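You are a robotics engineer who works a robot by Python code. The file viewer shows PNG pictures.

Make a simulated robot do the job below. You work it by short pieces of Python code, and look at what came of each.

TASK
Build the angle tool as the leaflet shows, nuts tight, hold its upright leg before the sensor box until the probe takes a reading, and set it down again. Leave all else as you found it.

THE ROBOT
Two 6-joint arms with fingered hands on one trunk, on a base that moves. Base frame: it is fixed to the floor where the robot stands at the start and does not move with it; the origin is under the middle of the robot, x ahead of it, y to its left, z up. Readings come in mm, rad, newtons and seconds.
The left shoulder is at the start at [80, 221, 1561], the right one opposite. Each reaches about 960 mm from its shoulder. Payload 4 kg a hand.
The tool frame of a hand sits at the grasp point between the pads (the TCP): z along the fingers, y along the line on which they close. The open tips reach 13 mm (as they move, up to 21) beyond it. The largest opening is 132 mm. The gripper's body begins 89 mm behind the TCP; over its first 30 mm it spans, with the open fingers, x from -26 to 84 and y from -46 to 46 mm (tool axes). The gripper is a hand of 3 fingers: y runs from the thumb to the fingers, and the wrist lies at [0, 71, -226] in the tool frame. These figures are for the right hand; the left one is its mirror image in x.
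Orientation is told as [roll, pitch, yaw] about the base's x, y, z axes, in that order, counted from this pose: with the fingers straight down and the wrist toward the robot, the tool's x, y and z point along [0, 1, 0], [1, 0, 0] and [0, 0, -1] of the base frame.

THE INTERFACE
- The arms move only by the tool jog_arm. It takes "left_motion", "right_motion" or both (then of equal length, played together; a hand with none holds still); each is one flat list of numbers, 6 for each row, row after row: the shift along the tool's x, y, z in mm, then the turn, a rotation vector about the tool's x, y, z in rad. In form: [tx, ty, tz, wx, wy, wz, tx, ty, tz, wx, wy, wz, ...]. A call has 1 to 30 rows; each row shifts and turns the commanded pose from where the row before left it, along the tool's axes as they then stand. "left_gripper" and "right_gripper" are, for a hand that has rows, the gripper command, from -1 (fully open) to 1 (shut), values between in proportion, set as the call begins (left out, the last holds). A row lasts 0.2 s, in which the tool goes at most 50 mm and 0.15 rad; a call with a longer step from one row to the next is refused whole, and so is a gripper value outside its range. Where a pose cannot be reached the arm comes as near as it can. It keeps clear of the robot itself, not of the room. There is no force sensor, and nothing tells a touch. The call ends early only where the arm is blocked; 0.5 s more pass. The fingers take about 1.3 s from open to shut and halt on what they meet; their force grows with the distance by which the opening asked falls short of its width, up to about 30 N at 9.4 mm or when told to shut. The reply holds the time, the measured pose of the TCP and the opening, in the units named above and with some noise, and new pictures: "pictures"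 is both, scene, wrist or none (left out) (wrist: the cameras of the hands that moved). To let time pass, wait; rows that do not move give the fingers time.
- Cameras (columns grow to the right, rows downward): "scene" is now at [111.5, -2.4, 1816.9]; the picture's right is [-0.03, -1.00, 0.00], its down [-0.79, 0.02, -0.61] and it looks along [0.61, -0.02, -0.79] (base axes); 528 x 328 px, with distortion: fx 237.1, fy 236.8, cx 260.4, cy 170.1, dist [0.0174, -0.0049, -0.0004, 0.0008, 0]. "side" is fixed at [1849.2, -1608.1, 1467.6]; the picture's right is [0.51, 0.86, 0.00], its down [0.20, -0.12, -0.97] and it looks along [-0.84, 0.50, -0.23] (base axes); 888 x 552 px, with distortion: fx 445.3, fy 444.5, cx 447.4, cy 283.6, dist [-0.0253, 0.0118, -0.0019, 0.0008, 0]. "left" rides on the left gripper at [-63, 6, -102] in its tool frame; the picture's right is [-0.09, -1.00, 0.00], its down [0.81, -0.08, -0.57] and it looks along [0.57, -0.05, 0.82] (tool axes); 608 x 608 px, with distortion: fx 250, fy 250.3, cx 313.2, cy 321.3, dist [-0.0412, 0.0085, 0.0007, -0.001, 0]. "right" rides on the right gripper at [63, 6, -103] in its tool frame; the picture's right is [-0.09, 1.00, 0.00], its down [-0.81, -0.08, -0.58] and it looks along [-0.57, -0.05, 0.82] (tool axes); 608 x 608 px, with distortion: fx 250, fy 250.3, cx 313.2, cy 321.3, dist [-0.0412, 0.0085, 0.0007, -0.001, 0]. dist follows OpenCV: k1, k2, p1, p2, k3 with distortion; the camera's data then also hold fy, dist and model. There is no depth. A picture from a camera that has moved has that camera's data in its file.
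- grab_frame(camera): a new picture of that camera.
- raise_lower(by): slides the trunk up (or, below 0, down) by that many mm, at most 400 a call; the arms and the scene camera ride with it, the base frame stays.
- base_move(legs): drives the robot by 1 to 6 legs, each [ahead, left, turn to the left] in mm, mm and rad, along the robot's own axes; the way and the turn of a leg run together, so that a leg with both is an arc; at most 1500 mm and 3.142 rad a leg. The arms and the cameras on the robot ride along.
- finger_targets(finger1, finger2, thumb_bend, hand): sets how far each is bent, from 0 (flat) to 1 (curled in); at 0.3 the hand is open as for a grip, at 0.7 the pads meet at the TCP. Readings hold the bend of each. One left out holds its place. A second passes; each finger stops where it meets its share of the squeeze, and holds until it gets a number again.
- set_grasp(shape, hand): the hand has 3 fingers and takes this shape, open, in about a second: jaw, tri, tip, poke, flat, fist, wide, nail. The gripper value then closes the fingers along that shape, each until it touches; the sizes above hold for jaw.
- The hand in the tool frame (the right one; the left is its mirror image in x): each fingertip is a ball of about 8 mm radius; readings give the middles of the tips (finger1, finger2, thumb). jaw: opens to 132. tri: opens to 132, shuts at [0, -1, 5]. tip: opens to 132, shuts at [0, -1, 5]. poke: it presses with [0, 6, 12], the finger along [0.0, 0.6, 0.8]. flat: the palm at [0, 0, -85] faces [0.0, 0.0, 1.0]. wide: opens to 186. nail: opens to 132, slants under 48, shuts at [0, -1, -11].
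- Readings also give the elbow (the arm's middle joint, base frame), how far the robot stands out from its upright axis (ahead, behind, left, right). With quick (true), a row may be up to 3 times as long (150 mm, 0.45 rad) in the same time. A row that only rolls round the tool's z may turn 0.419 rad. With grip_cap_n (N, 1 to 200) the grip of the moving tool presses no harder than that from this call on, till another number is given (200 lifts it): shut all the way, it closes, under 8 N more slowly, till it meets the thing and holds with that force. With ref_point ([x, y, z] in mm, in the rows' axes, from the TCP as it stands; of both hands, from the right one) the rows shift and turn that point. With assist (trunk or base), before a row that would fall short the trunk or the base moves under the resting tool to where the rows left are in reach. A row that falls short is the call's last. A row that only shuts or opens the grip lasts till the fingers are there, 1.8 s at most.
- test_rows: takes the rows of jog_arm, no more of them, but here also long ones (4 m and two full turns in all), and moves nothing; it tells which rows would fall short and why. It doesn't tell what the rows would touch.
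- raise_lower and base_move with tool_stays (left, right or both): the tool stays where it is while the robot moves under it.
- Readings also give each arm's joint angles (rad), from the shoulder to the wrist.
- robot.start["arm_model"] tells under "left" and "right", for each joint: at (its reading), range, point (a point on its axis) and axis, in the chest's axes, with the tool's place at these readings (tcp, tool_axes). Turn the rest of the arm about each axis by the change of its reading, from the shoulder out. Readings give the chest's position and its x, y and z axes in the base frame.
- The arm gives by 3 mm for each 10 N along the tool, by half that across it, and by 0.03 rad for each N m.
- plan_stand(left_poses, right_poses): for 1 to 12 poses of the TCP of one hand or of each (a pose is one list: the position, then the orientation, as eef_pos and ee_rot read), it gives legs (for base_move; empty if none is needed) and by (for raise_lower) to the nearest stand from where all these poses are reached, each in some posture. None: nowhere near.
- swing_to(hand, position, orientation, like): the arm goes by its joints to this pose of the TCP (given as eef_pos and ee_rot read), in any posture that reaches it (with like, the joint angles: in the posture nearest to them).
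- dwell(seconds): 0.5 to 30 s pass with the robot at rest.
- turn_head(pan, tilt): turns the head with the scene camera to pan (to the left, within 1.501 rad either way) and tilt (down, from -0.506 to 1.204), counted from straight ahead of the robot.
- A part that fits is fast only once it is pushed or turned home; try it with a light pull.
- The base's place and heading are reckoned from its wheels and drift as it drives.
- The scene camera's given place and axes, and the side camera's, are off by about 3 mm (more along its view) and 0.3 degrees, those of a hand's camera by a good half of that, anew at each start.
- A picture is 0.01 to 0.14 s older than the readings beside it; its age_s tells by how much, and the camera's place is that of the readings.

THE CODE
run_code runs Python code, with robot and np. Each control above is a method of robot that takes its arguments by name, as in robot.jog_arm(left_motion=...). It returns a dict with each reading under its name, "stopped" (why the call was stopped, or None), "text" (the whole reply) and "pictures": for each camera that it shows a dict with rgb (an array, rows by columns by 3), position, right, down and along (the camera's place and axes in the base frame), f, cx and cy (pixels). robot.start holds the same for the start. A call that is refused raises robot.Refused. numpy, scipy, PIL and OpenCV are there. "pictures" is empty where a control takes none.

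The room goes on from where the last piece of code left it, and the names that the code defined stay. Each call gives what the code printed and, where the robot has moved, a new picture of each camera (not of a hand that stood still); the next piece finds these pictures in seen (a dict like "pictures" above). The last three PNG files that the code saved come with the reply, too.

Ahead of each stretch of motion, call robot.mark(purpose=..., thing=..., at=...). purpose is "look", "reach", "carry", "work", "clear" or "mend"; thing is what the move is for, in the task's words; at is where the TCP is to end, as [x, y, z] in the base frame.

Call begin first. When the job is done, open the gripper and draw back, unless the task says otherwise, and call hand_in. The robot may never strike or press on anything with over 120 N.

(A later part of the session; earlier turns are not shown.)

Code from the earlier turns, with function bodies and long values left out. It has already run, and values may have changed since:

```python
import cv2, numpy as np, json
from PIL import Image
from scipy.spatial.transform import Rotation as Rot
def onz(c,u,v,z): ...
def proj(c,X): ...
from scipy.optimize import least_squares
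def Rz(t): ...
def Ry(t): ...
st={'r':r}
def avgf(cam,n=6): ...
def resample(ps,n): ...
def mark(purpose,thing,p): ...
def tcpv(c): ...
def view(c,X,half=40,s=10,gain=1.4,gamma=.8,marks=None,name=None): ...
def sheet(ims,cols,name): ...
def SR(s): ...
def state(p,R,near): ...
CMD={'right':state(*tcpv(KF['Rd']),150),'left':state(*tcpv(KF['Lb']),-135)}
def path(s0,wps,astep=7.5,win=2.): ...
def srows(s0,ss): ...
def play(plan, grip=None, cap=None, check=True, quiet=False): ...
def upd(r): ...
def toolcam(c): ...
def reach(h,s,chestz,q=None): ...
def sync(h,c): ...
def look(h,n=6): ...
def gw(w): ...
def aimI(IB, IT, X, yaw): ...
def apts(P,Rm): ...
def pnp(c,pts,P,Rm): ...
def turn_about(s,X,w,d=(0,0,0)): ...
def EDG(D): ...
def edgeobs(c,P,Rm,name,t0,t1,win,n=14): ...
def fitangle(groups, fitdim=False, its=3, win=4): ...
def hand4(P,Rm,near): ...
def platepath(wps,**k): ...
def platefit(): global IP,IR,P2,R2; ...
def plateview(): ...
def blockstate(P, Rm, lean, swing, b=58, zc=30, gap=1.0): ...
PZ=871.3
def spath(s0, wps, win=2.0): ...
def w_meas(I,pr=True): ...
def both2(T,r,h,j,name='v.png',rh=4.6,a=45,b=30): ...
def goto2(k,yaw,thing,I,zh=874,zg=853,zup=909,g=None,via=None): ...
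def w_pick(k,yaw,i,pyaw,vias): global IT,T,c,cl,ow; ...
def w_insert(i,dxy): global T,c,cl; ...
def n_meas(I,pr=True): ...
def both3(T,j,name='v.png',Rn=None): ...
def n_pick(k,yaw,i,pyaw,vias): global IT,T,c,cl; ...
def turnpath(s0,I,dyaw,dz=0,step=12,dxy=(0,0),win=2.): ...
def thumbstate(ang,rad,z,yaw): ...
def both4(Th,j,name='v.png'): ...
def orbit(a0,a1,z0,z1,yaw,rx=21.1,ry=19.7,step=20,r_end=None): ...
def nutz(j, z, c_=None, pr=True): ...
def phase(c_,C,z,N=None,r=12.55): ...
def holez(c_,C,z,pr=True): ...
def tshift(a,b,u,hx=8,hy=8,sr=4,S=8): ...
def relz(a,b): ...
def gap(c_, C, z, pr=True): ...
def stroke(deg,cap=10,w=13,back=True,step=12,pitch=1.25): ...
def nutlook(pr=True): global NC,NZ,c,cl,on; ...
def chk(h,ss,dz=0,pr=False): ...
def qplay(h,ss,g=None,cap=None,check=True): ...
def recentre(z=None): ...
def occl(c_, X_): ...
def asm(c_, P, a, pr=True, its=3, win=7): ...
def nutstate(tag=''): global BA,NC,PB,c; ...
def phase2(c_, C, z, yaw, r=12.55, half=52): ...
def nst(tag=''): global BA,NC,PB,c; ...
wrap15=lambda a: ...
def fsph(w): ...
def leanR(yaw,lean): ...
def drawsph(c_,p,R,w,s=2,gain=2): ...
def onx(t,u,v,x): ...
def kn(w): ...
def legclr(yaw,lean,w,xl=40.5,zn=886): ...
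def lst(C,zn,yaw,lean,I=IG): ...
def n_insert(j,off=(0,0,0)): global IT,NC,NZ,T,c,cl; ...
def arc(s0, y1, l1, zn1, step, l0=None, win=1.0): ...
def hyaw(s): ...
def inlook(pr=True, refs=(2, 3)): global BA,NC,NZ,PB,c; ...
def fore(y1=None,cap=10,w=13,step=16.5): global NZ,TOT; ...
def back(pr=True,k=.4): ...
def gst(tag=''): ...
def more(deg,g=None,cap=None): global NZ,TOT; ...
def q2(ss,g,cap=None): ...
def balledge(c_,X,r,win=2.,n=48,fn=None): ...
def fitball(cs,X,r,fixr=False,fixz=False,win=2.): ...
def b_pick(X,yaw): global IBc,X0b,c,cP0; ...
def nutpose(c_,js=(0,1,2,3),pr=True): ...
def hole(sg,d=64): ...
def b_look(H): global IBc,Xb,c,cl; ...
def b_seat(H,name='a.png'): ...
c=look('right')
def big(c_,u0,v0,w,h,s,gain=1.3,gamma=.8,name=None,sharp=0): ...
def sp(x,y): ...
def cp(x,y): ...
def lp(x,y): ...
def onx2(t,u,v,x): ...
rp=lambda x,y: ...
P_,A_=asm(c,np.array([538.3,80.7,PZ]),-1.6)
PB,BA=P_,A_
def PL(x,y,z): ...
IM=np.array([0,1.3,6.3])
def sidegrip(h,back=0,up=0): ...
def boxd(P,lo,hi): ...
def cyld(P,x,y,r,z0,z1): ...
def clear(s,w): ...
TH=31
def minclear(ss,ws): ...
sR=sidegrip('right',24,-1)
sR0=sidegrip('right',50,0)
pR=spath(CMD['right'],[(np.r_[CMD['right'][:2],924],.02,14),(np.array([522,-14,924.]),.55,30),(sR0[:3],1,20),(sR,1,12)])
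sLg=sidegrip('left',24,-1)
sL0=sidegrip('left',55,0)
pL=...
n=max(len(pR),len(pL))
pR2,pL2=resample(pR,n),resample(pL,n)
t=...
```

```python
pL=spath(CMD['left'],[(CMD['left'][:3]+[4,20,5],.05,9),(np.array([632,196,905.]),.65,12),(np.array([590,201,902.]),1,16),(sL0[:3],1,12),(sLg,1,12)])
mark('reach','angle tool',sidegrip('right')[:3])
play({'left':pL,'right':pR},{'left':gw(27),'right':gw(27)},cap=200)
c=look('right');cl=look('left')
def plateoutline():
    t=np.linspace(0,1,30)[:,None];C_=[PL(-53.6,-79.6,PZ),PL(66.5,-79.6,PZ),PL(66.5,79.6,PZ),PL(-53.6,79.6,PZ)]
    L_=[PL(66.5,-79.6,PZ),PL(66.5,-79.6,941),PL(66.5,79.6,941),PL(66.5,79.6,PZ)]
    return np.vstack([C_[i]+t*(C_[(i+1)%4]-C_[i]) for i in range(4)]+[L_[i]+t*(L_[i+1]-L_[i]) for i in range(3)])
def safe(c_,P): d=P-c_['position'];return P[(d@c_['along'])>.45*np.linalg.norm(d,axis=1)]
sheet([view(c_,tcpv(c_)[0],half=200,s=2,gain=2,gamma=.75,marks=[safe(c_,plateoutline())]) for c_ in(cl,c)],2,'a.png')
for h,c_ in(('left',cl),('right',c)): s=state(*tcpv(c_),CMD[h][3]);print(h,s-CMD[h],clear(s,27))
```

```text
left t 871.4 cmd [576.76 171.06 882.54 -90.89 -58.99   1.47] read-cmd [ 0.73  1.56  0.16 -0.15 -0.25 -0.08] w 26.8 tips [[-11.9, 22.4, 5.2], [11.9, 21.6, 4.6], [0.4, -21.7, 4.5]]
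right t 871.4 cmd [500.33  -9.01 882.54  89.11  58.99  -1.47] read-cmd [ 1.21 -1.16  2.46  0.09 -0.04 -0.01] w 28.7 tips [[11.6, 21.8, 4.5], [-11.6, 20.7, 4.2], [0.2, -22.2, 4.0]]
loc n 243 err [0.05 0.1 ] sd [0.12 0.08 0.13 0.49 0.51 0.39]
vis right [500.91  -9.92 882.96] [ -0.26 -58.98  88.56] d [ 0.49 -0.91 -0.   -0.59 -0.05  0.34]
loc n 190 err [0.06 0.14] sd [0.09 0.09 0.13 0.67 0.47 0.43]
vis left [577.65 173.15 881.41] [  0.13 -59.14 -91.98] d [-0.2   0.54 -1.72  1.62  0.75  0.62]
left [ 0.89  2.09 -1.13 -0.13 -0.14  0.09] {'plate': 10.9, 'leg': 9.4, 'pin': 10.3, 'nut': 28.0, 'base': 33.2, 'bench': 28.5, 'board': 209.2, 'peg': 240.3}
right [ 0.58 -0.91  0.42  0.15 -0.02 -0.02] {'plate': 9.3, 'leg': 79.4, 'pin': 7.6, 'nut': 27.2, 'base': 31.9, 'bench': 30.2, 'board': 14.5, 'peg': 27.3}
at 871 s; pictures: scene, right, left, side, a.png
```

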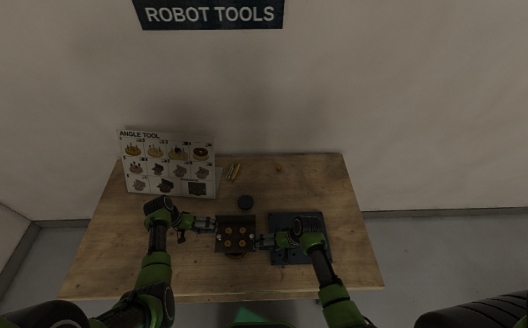

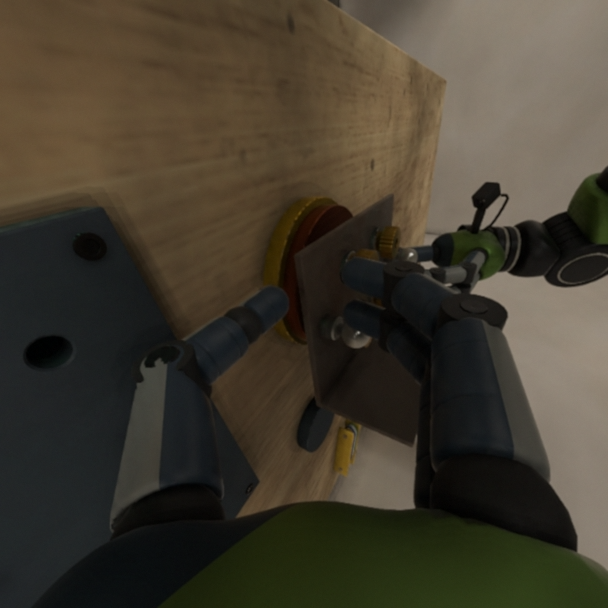

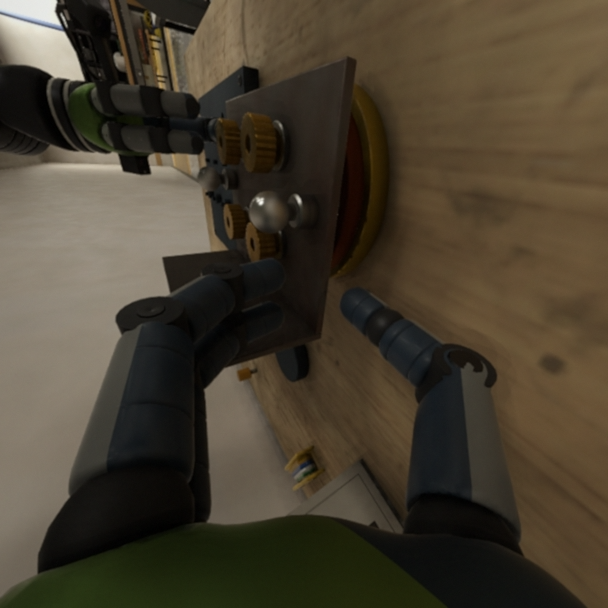

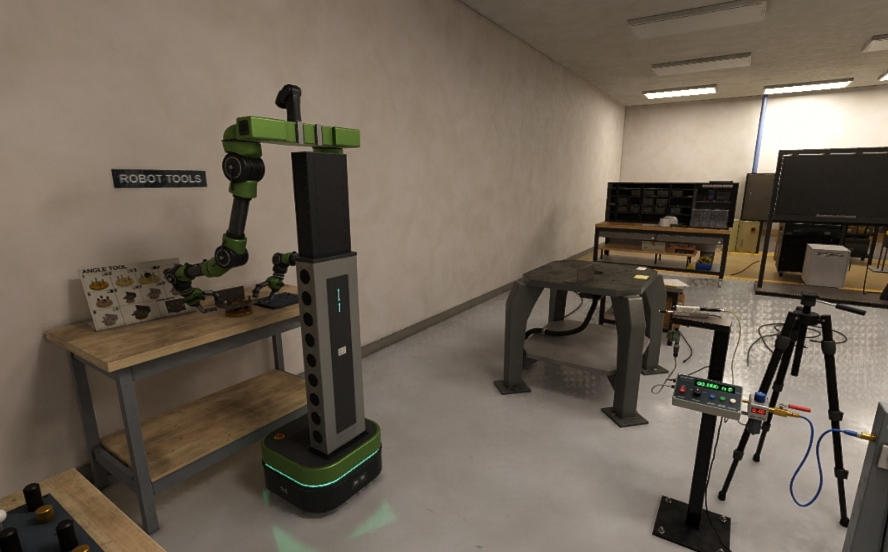

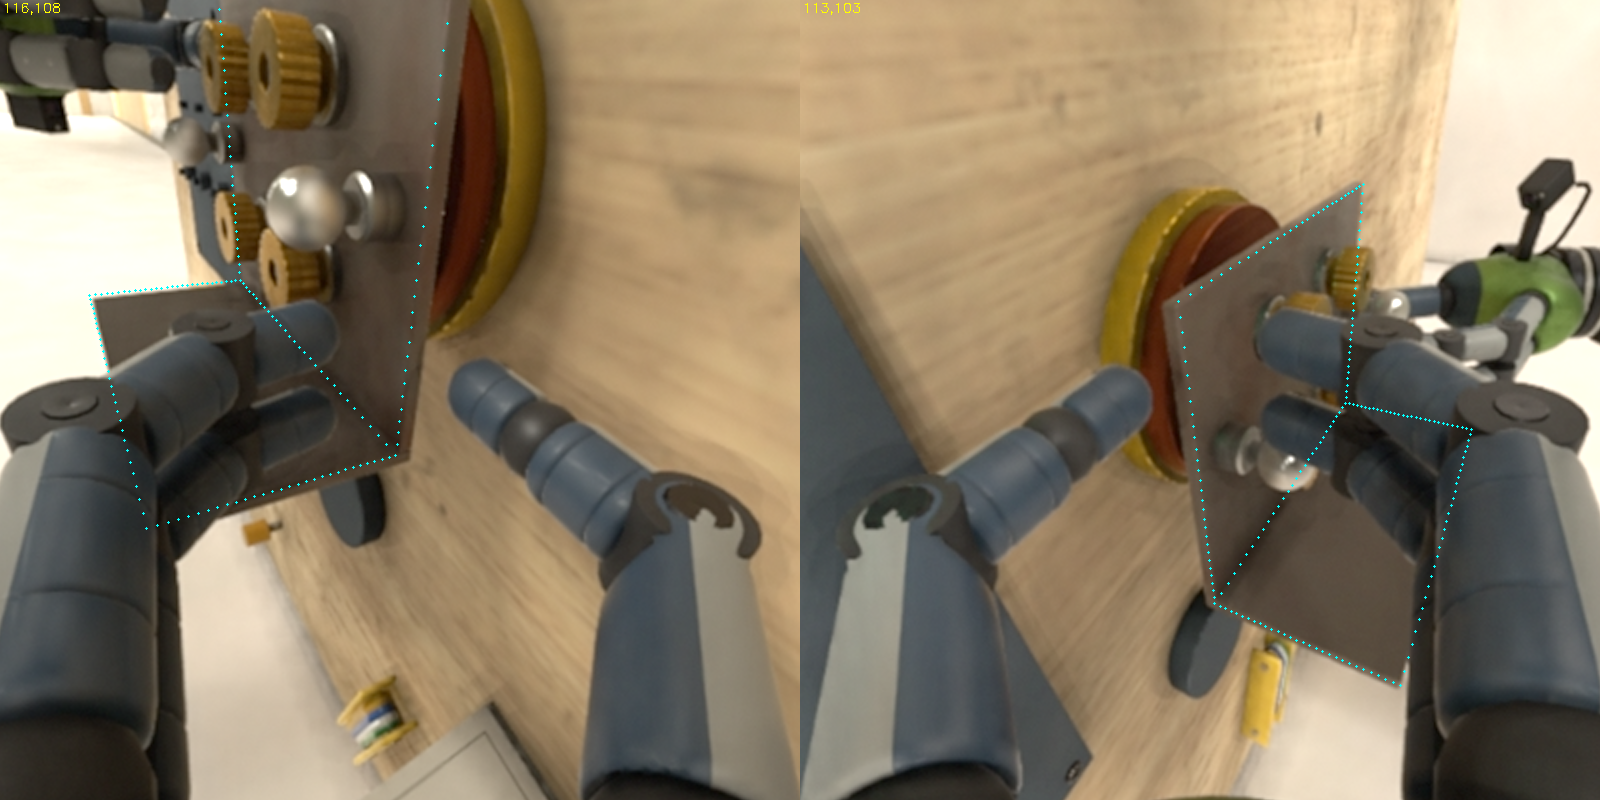

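```python
sync('right',c);sync('left',cl)
plan={h:path(CMD[h],[dict(p=sidegrip(h,12,-2),v=8),dict(p=sidegrip(h,0,-.3),v=6)],win=1.) for h in('left','right')}
play(plan)
c=look('right');cl=look('left');dz={}
for h,c_ in(('left',cl),('right',c)):
    p,R=tcpv(c_);X_=p+R@IM;dz[h]=X_[2]-869.05;print(h,'mid in plate',np.r_[(X_[:2]-PB[:2])@Rz(np.radians(BA))[:2,:2],dz[h]],clear(state(p,R,CMD[h][3]),27))
if max(abs(v) for v in dz.values())<2.2:
    play({h:[CMD[h]-[0,0,dz[h]*.7,0,0,0]]*3 for h in dz},{'left':1,'right':1},cap=200,check=False)
    c=look('right');cl=look('left')
    for h,c_ in(('left',cl),('right',c)):
        p,R=tcpv(c_);X_=p+R@IM;print(h,'mid in plate',np.r_[(X_[:2]-PB[:2])@Rz(np.radians(BA))[:2,:2],X_[2]-869.05])
sheet([view(c_,tcpv(c_)[0],half=133,s=3,gain=2,gamma=.75,marks=[safe(c_,plateoutline())]) for c_ in(cl,c)],2,'a.png');
```

```text
left t 872.8 cmd [576.15 150.5  870.88 -90.89 -58.99   1.47] read-cmd [ 0.89  0.07  1.62 -0.21 -0.3  -0.09] w 26.8 tips [[-11.9, 22.4, 5.2], [11.9, 21.6, 4.6], [0.4, -21.7, 4.5]]
right t 872.8 cmd [500.94  11.55 870.88  89.11  58.99  -1.47] read-cmd [ 1.01 -0.8  -0.08  0.09 -0.04 -0.01] w 28.7 tips [[11.6, 21.8, 4.5], [-11.6, 20.7, 4.2], [0.2, -22.2, 4.0]]
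loc n 264 err [0.05 0.12] sd [0.09 0.07 0.1  0.43 0.43 0.35]
vis right [499.71  11.42 870.96] [ -0.24 -58.98  88.56] d [ 0.64  0.37 -0.59  1.64 -1.82 -0.05]
loc n 137 err [0.07 0.15] sd [0.1  0.13 0.16 0.78 0.61 0.59]
vis left [575.91 151.63 871.92] [  0.24 -59.12 -92.07] d [-0.61 -0.15 -1.75  0.07 -0.52  1.  ]
left mid in plate [35.72 65.62  0.75] {'plate': 7.2, 'leg': 8.2, 'pin': 5.3, 'nut': 5.7, 'base': 11.1, 'bench': 19.0, 'board': 185.9, 'peg': 217.4}
right mid in plate [-36.23 -64.66  -0.23] {'plate': 7.9, 'leg': 79.6, 'pin': 6.0, 'nut': 4.6, 'base': 10.3, 'bench': 18.2, 'board': 4.3, 'peg': 37.1}
left t 875.1 cmd [576.15 150.5  870.36 -90.89 -58.99   1.47] read-cmd [ 4.3   1.75  6.34  0.13 -0.83 -1.08] w 0.0 tips [[-11.6, 0.0, -1.0], [12.0, -0.3, -0.3], [-0.1, -12.2, 6.3]]
right t 875.1 cmd [500.94  11.55 871.04  89.11  58.99  -1.47] read-cmd [-0.54 -1.78  5.16  0.06  0.81 -0.18] w 0.1 tips [[12.1, -0.2, -0.4], [-11.2, 0.3, -0.5], [-0.2, -11.5, 5.9]]
loc n 245 err [0.09 0.21] sd [0.11 0.12 0.16 0.76 0.59 0.47]
vis right [497.76   8.52 875.71] [  0.   -59.8   88.64] d [-0.64  0.66 -1.05  2.59 -2.44 -4.78]
loc n 130 err [0.07 0.37] sd [0.12 0.24 0.16 1.65 0.9  1.07]
vis left [583.74 159.18 876.05] [  2.4  -59.47 -92.29] d [-1.25  0.73 -1.89 -1.31 -3.18  2.83]
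left mid in plate [43.53 73.39  4.92]
right mid in plate [-38.13 -67.59   4.61]
at 879 s; pictures: scene, right, left, side, a.png
```

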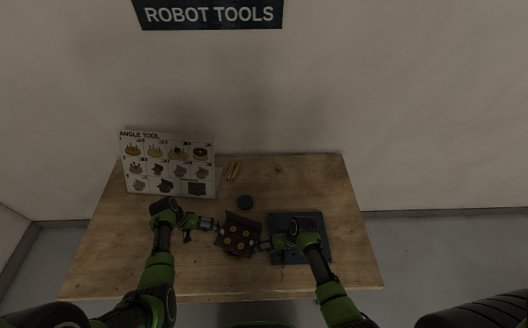

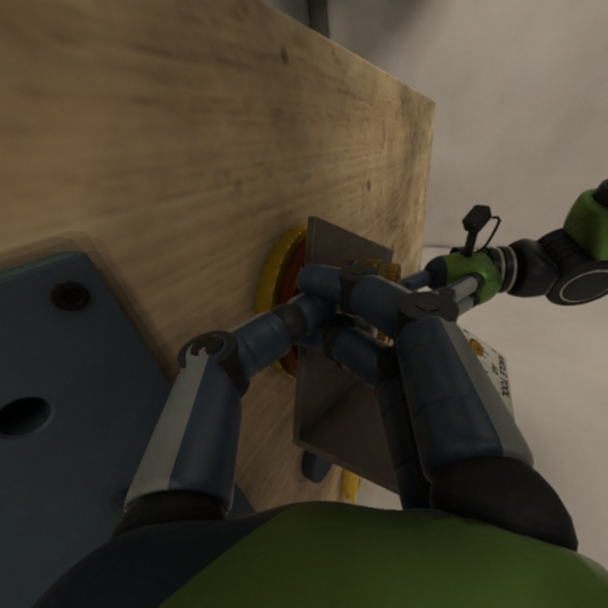

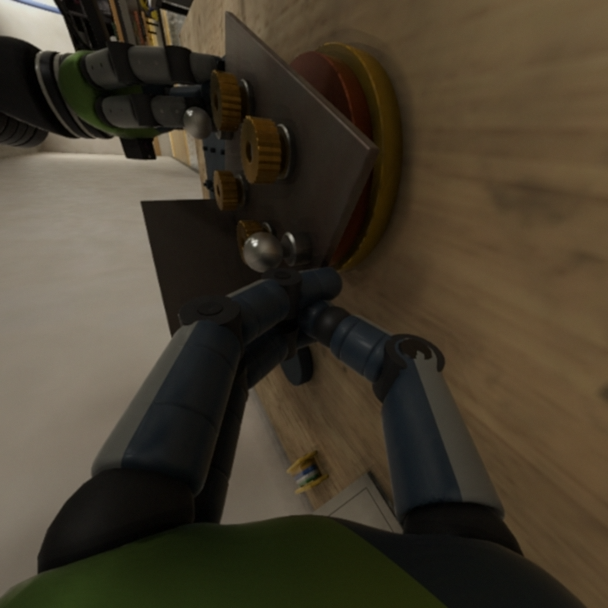

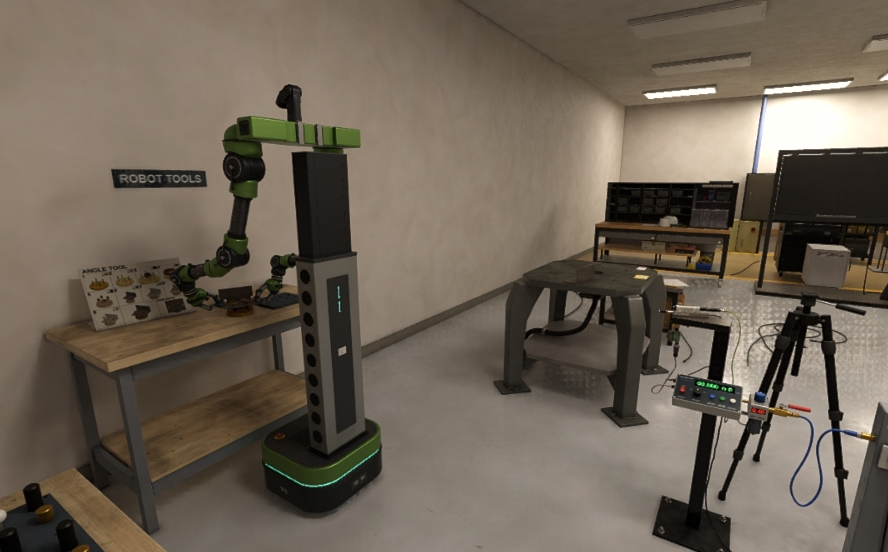

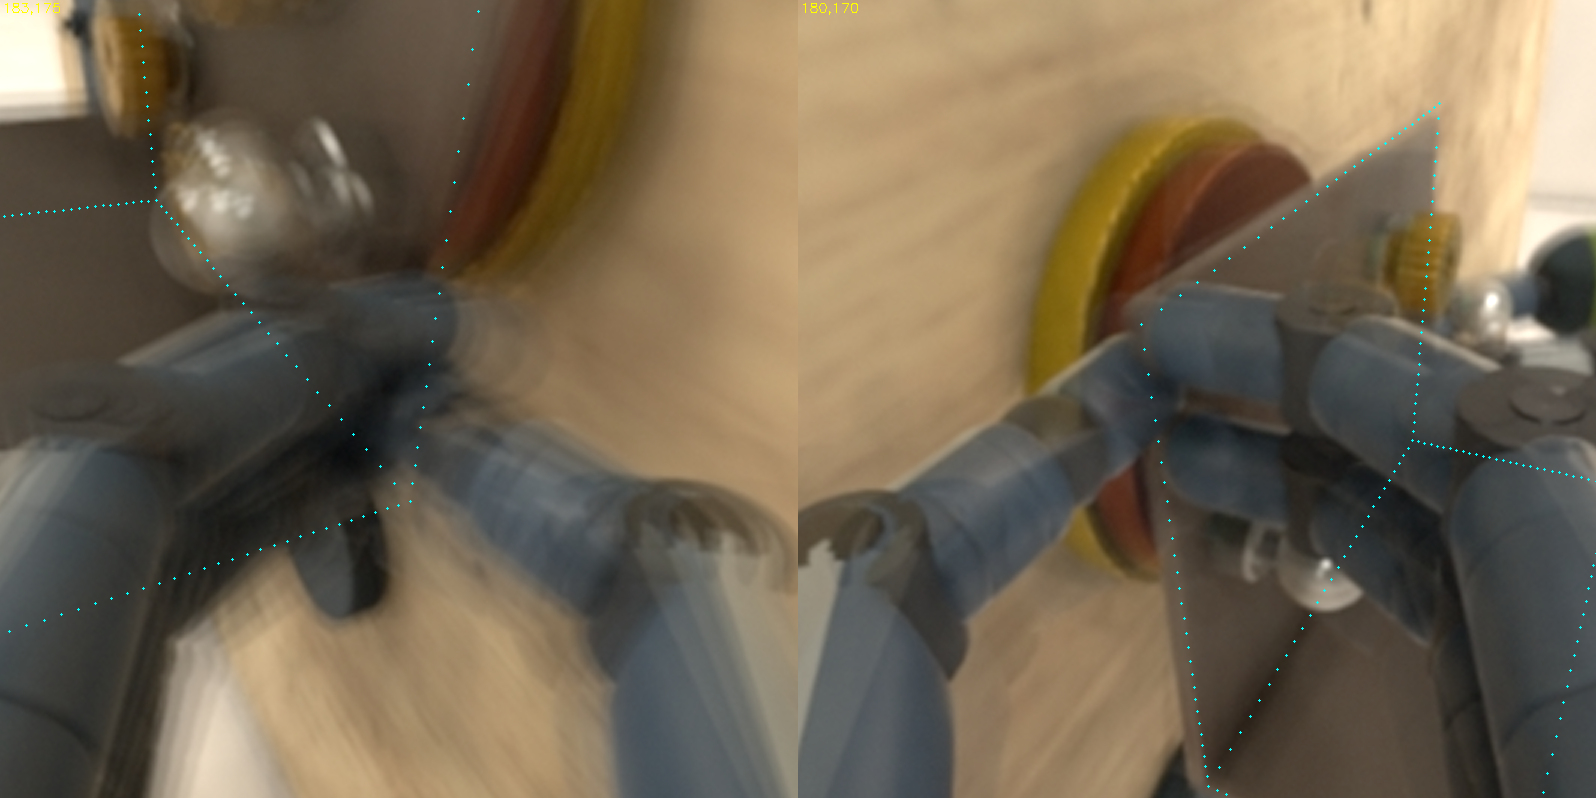

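```python
c=look('right');cl=look('left');r=upd(robot.dwell(seconds=.5)) if False else None
sc1=avgf('scene',10)
big(sc1,170,180,130,100,12,2.2,.8,'a.png')
Image.fromarray(np.hstack([big(cl,60,0,450,450,1.8,2.2,.75),big(c,150,130,450,450,1.8,2.2,.75)])).save('b.png')
f=robot.grab_frame(camera='right');print({k:v for k,v in f.items() if k not in('pictures','text')})
```

```text
loc n 215 err [0.04 0.12] sd [0.1  0.1  0.15 0.55 0.51 0.41]
vis right [493.71   3.05 872.59] [  0.79 -59.52  88.86] d [ 0.54 -0.59 -1.46  0.02 -1.38  0.21]
loc n 172 err [0.07 0.14] sd [0.09 0.12 0.12 0.99 0.6  0.64]
vis left [583.36 159.05 873.48] [  0.64 -59.56 -90.71] d [-0.67 -0.6  -2.76 -0.11  0.07 -0.61]
{'stopped': None, 'taken': ''}
at 894 s; pictures: a.png, b.png
```

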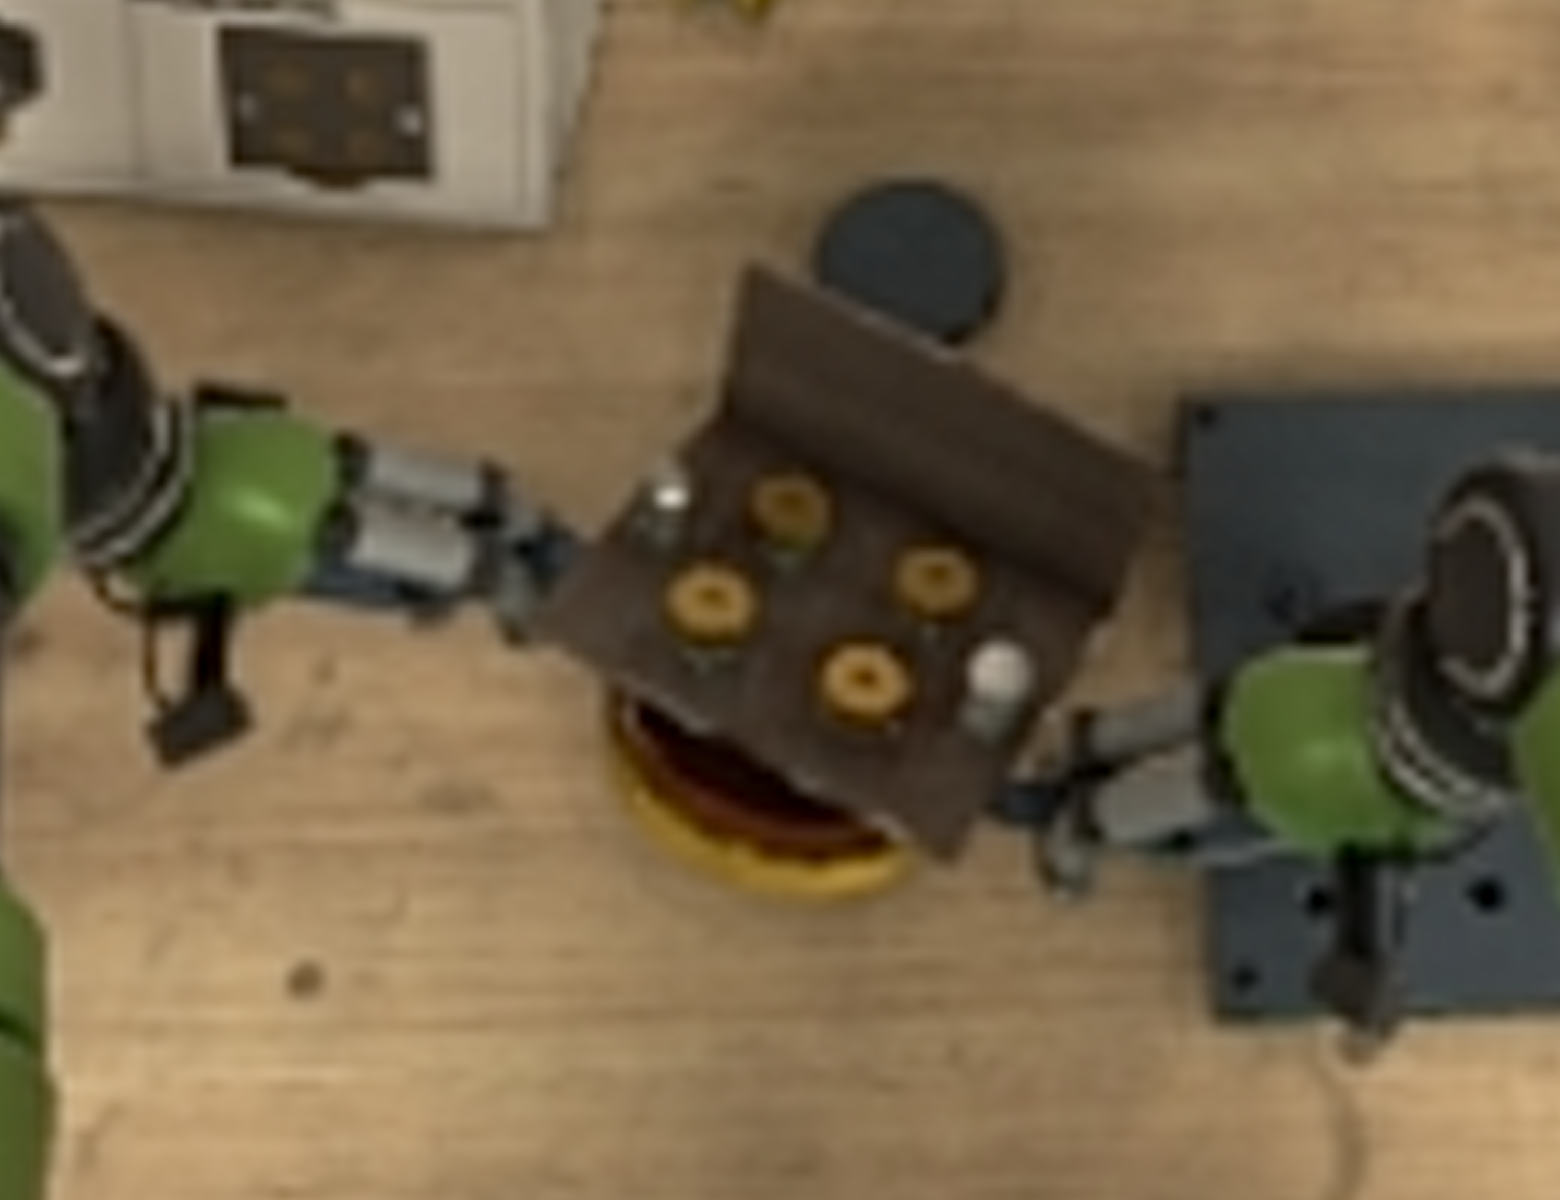

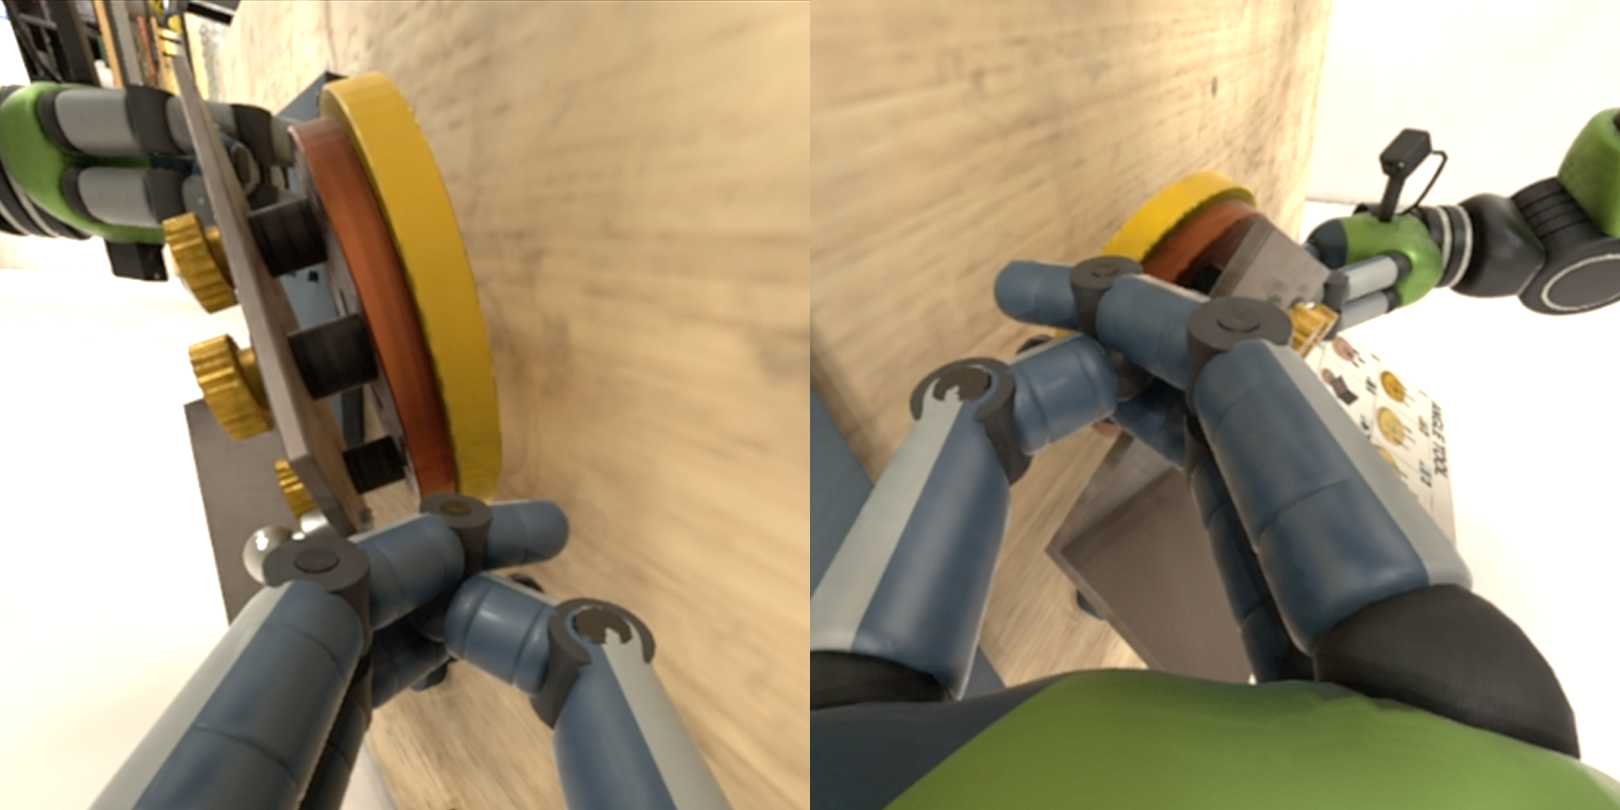

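```python
r=upd(robot.dwell(seconds=.5))
c=look('right',3);cl=look('left',3)
for h,c_ in(('left',cl),('right',c)):
    p,R=tcpv(c_);print(h,r[h+'_bend'],r[h+'_fingertips'],'\n   W',[(p+R@(np.array(t_)+[0,1.3,1.3])).round(0) for t_ in r[h+'_fingertips']],'off cmd',state(p,R,CMD[h][3])-CMD[h])
big(cl,100,0,330,400,3.6,2.2,.75,'a.png'); big(c,230,190,330,330,3.6,2.2,.75,'b.png'); sc2=avgf('scene',4); big(sc2,170,180,130,100,12,2.2,.8,'c.png')
```

```text
loc n 215 err [0.04 0.12] sd [0.11 0.1  0.15 0.55 0.51 0.41]
vis right [493.64   3.1  872.52] [  0.77 -59.53  88.88] d [ 0.57 -0.59 -1.47  0.1  -1.56  0.23]
loc n 173 err [0.07 0.13] sd [0.09 0.12 0.12 0.98 0.59 0.64]
vis left [583.35 159.04 873.49] [  0.65 -59.57 -90.73] d [-0.66 -0.56 -2.78 -0.22  0.   -0.65]
left [0.82, 0.82, 0.78] [[-12.0, -18.8, -6.2], [12.8, -18.0, -6.4], [-0.7, 20.0, -10.1]] 
   W [array([571., 172., 861.]), array([596., 172., 862.]), array([583., 156., 896.])] off cmd [ 7.2   8.55  3.13  0.52 -0.59 -1.5 ]
right [0.82, 0.82, 0.78] [[11.4, -20.0, -6.0], [-12.3, -18.8, -5.8], [-0.1, 19.9, -9.8]] 
   W [array([482., -10., 859.]), array([506., -10., 860.]), array([494.,   7., 895.])] off cmd [-7.3  -8.45  1.48  0.32  0.54  1.27]
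at 906 s; pictures: scene, right, left, side, a.png, b.png, c.png
```

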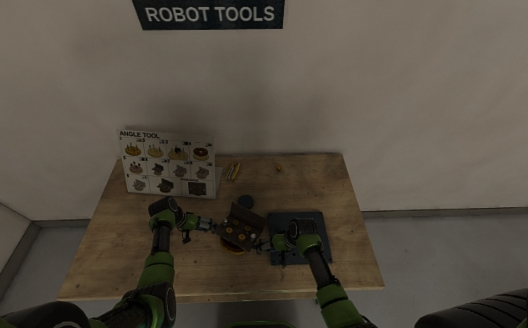

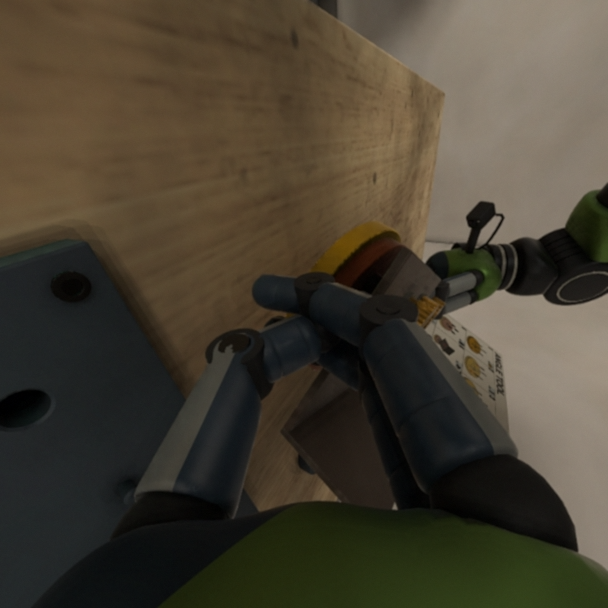

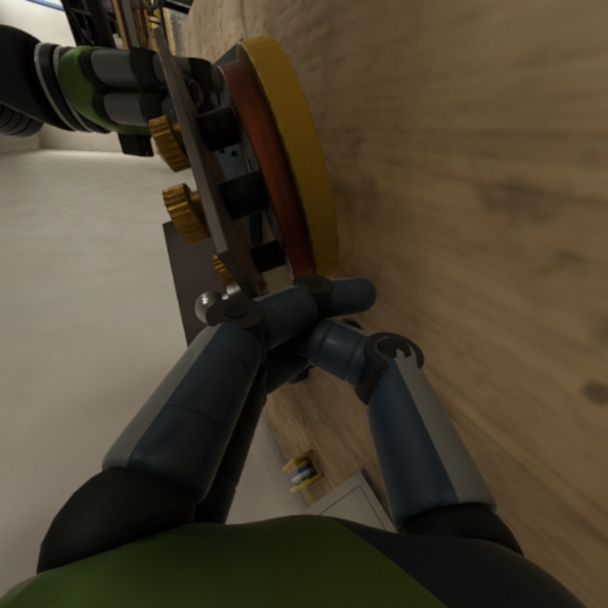

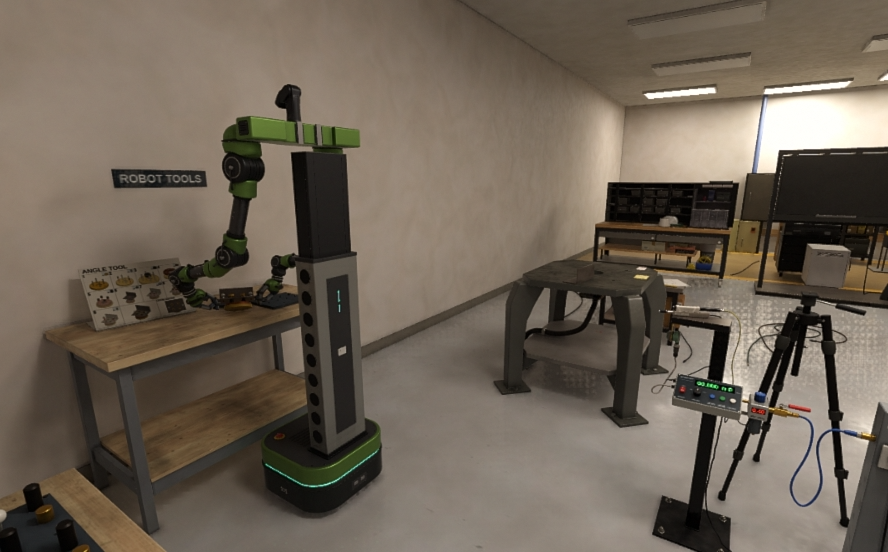

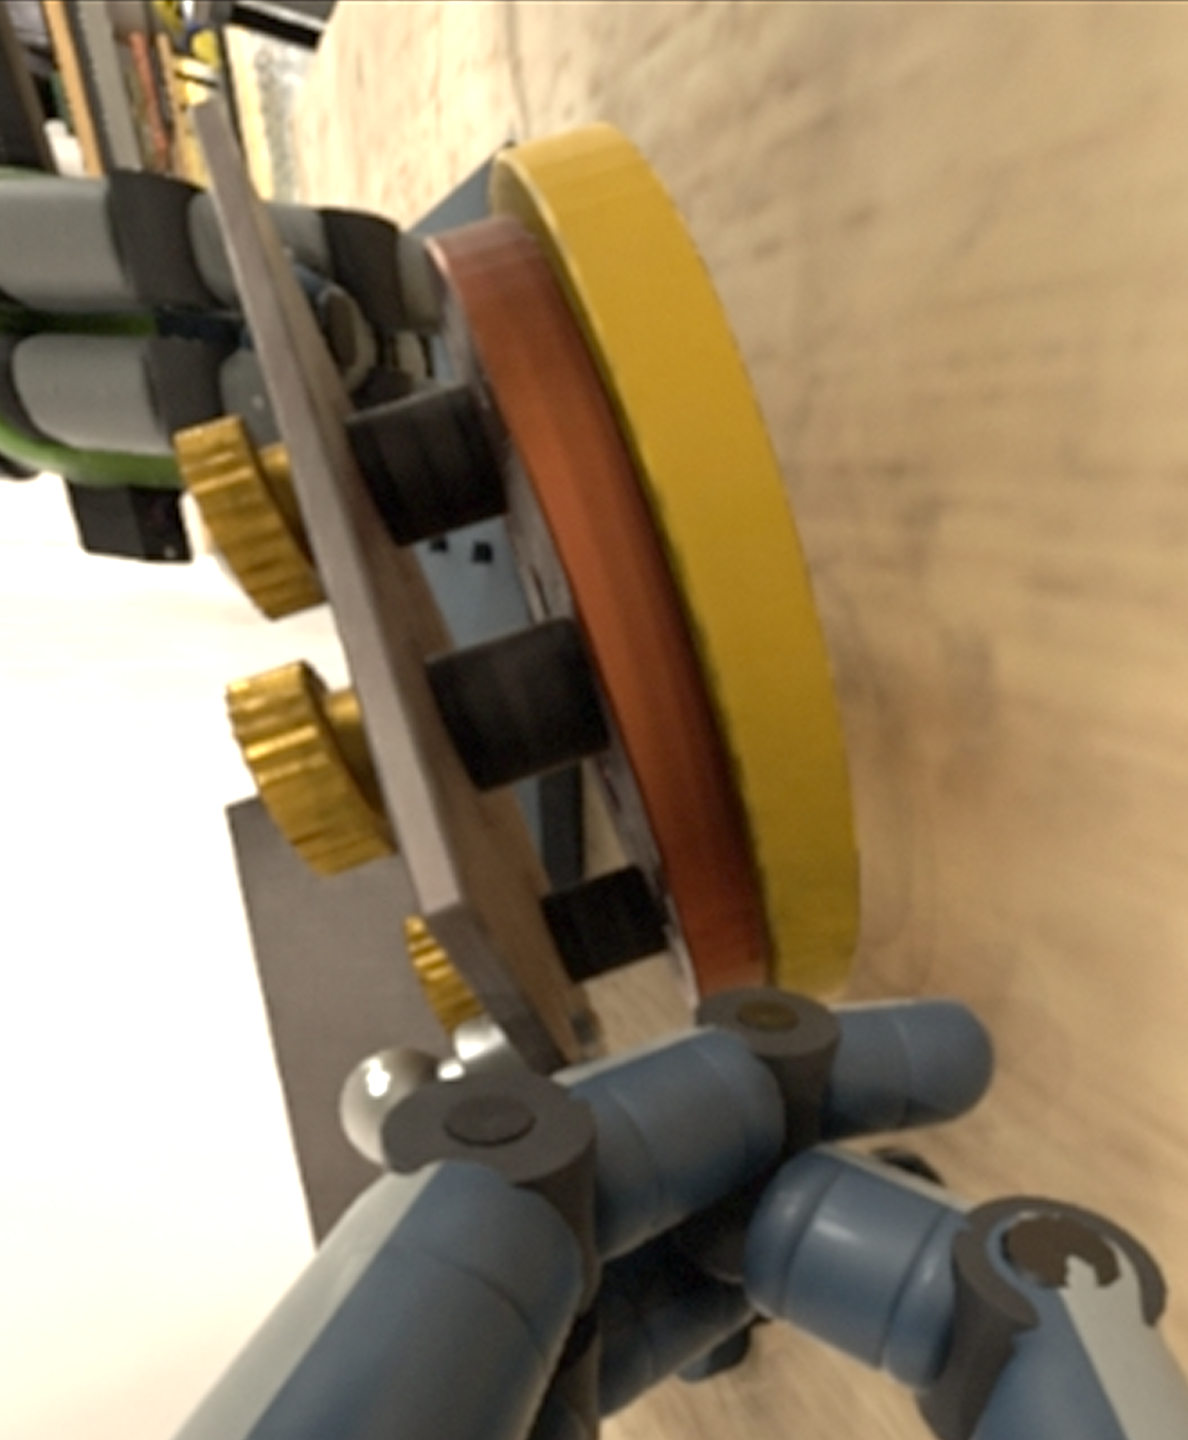

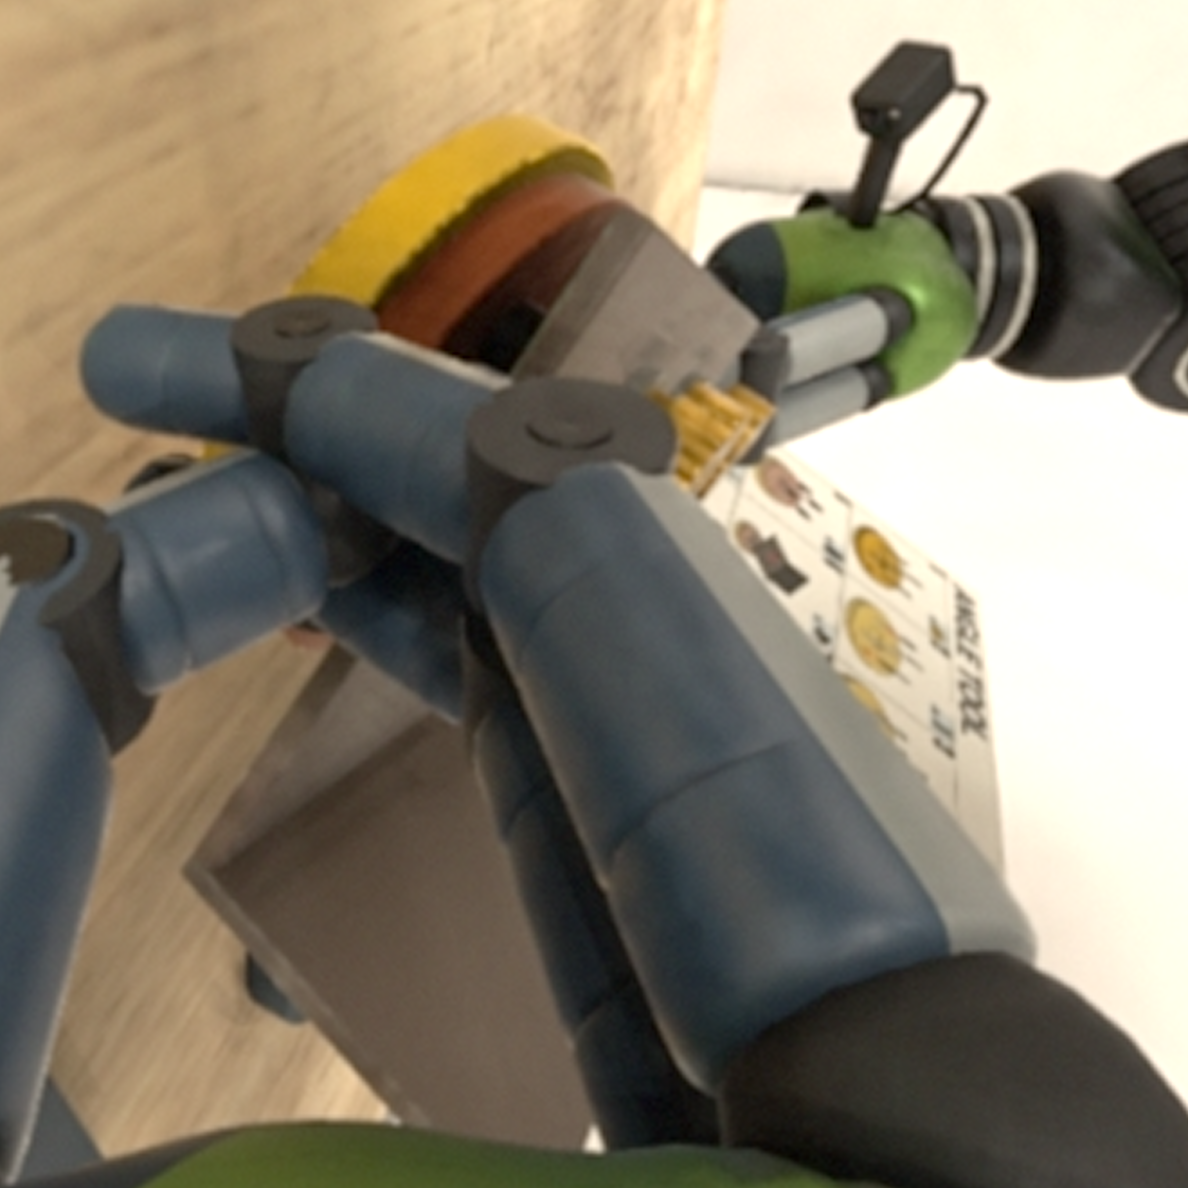

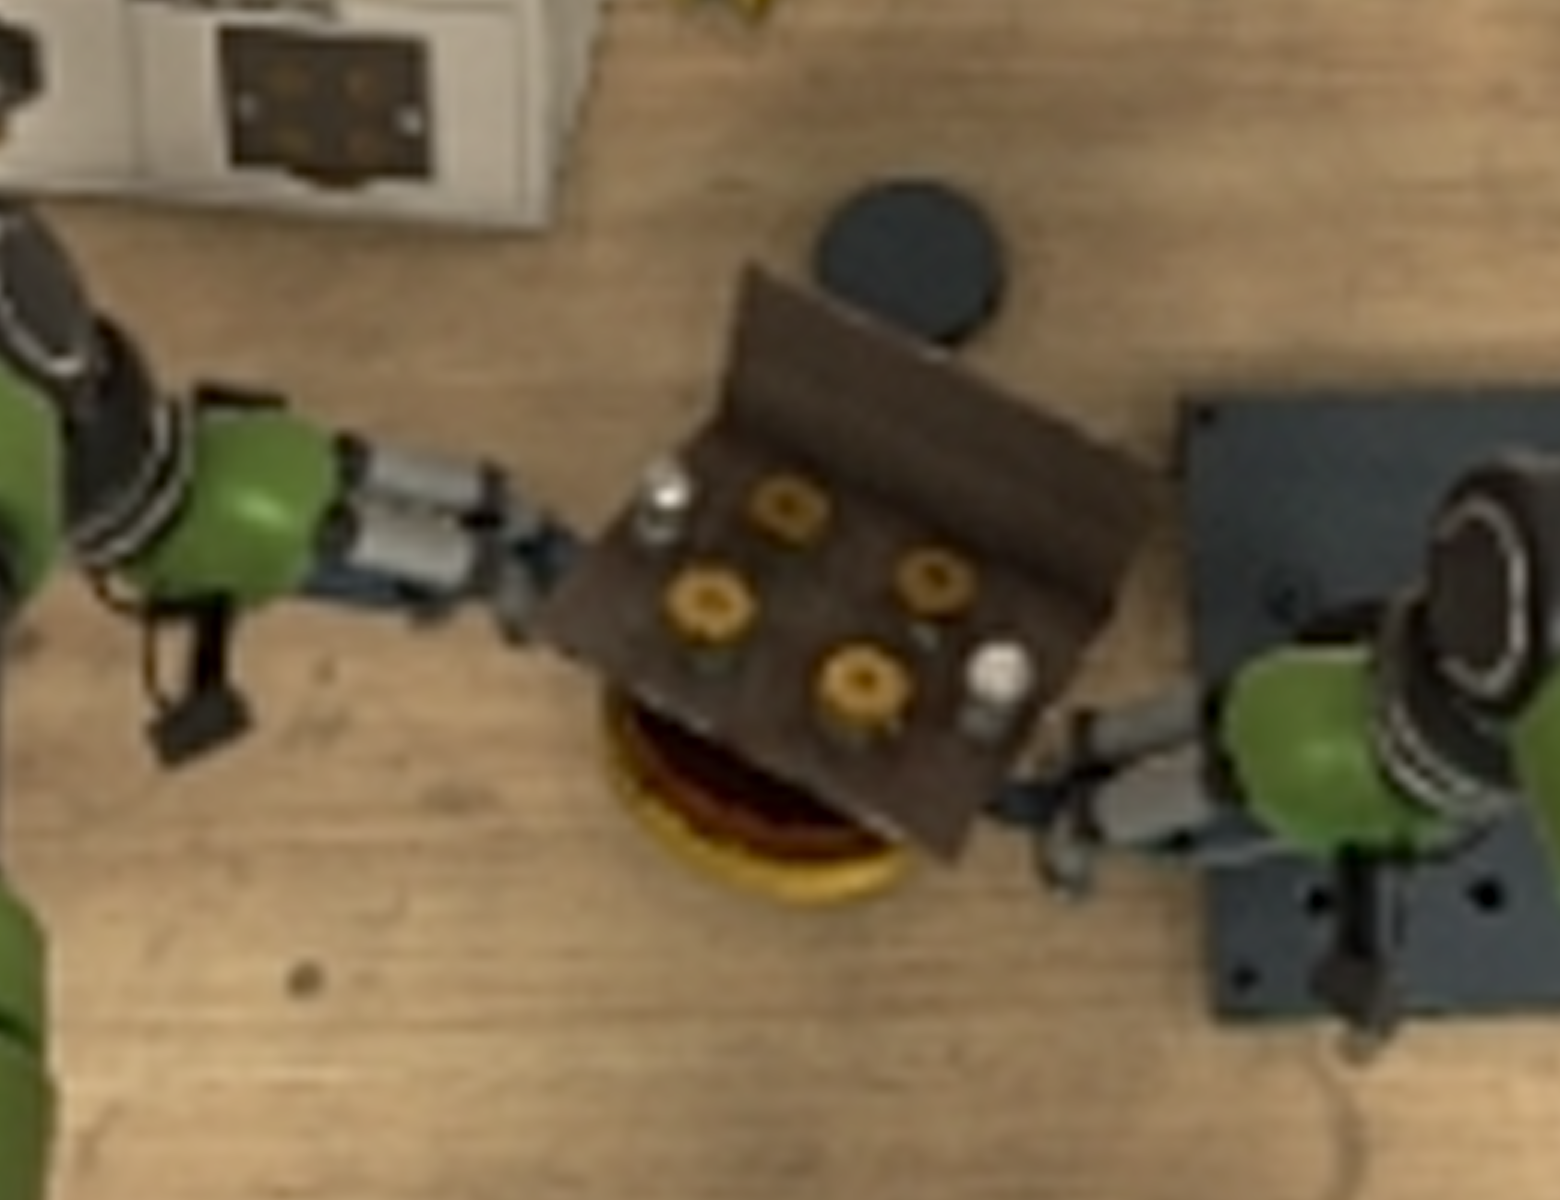

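```python
la=lambda x,y:np.array([100+(x-1.3)/3.6,(y-1.3)/3.6]);rb=lambda x,y:np.array([230+(x-1.3)/3.6,190+(y-1.3)/3.6])
OBS=[(cl,(-53.6,79.6,0),la(420,915)),(cl,(-53.6,79.6,-4.5),la(463,900)),(cl,(-53.6,-79.6,0),la(192,110)),(cl,(66.5,-79.6,69.6),la(228,805)),(cl,(0,63.5,23),la(395,1110)),
 (c,(-53.6,-79.6,0),rb(655,222)),(c,(-53.6,-79.6,-4.5),rb(620,203)),(c,(71.2,-79.6,-4.5),rb(185,872)),(c,(-53.6,79.6,0),rb(760,325))]
def pnp2(OBS,P,Rm):
    f=lambda q:np.concatenate([proj(c_,P+q[:3]+Rot.from_rotvec(q[3:]).as_matrix()@Rm@np.array(X_,float))-u for c_,X_,u in OBS])
    s=least_squares(f,np.zeros(6),loss='soft_l1',f_scale=.7);P=P+s.x[:3];Rm=Rot.from_rotvec(s.x[3:]).as_matrix()@Rm
    print('plate',P,'ypr',np.degrees(Rot.from_matrix(Rm).as_euler('ZYX')),'res',s.fun.round(1));return P,Rm
TP,TR=pnp2(OBS,np.array([555,72,888.]),Rz(np.radians(-30))@Ry(np.radians(18)))
t=np.linspace(0,6.28,72);rim=TP+np.c_[64.65*np.cos(t),64.65*np.sin(t),np.full(72,-51)]@TR.T;i=rim[:,2].argmin();print('lowest rim',rim[i],'highest',rim[:,2].max())
for h,c_ in(('left',cl),('right',c)):
    p,R=tcpv(c_);print(h,'tips in plate frame',[(TR.T@(p+R@(np.array(t_)+[0,1.3,1.3])-TP)).round(0) for t_ in st['r'][h+'_fingertips']])
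    for nm,x in(('f+ DIP',[12,6,-6]),('f- DIP',[-12,6,-6]),('f+ PIP',[12,32,-28]),('f- PIP',[-12,32,-28])): print('   ',nm,(TR.T@(p+R@np.array(x)-TP)).round(0))
tt=toolcam(c);print('PIP',onx2(tt,*rb(568,425),22),'DIP',onx2(tt,*rb(303,322),21),'tip',onx2(tt,*rb(140,365),12),'thumb PIP',onx2(tt,*rb(25,545),10.5))
```

```text
plate [554.48  72.85 892.69] ypr [-27.9   23.2    2.52] res [-0.6  0.8  1.4  0.  -0.7 -0.7 -1.2  1.4 -0.2 -2.1 -1.   0.2 -0.1  0.5 -0.5 -0.4  0.6 -1.3]
lowest rim [587.22  51.36 820.25] highest 871.4479115503848
left tips in plate frame [array([-16.,  94., -46.]), array([  4., 106., -37.]), array([-14.,  86.,  -6.])]
    f+ DIP [ -1.  97. -16.]
    f- DIP [-20.  85. -24.]
    f+ PIP [-16. 103.  13.]
    f- PIP [-36.  91.   5.]
right tips in plate frame [array([ -10., -109.,  -36.]), array([  9., -97., -28.]), array([-22., -87.,  -3.])]
    f+ DIP [-24. -98. -19.]
    f- DIP [ -4. -87. -11.]
    f+ PIP [ -34. -102.   13.]
    f- PIP [-15. -91.  21.]
PIP [ 22.    23.85 -42.35] DIP [ 21.     2.48 -17.37] tip [ 12.   -18.19  -6.54] thumb PIP [ 10.5  -24.87 -38.06]
at 906 s; pictures: none, as the robot has not moved
```

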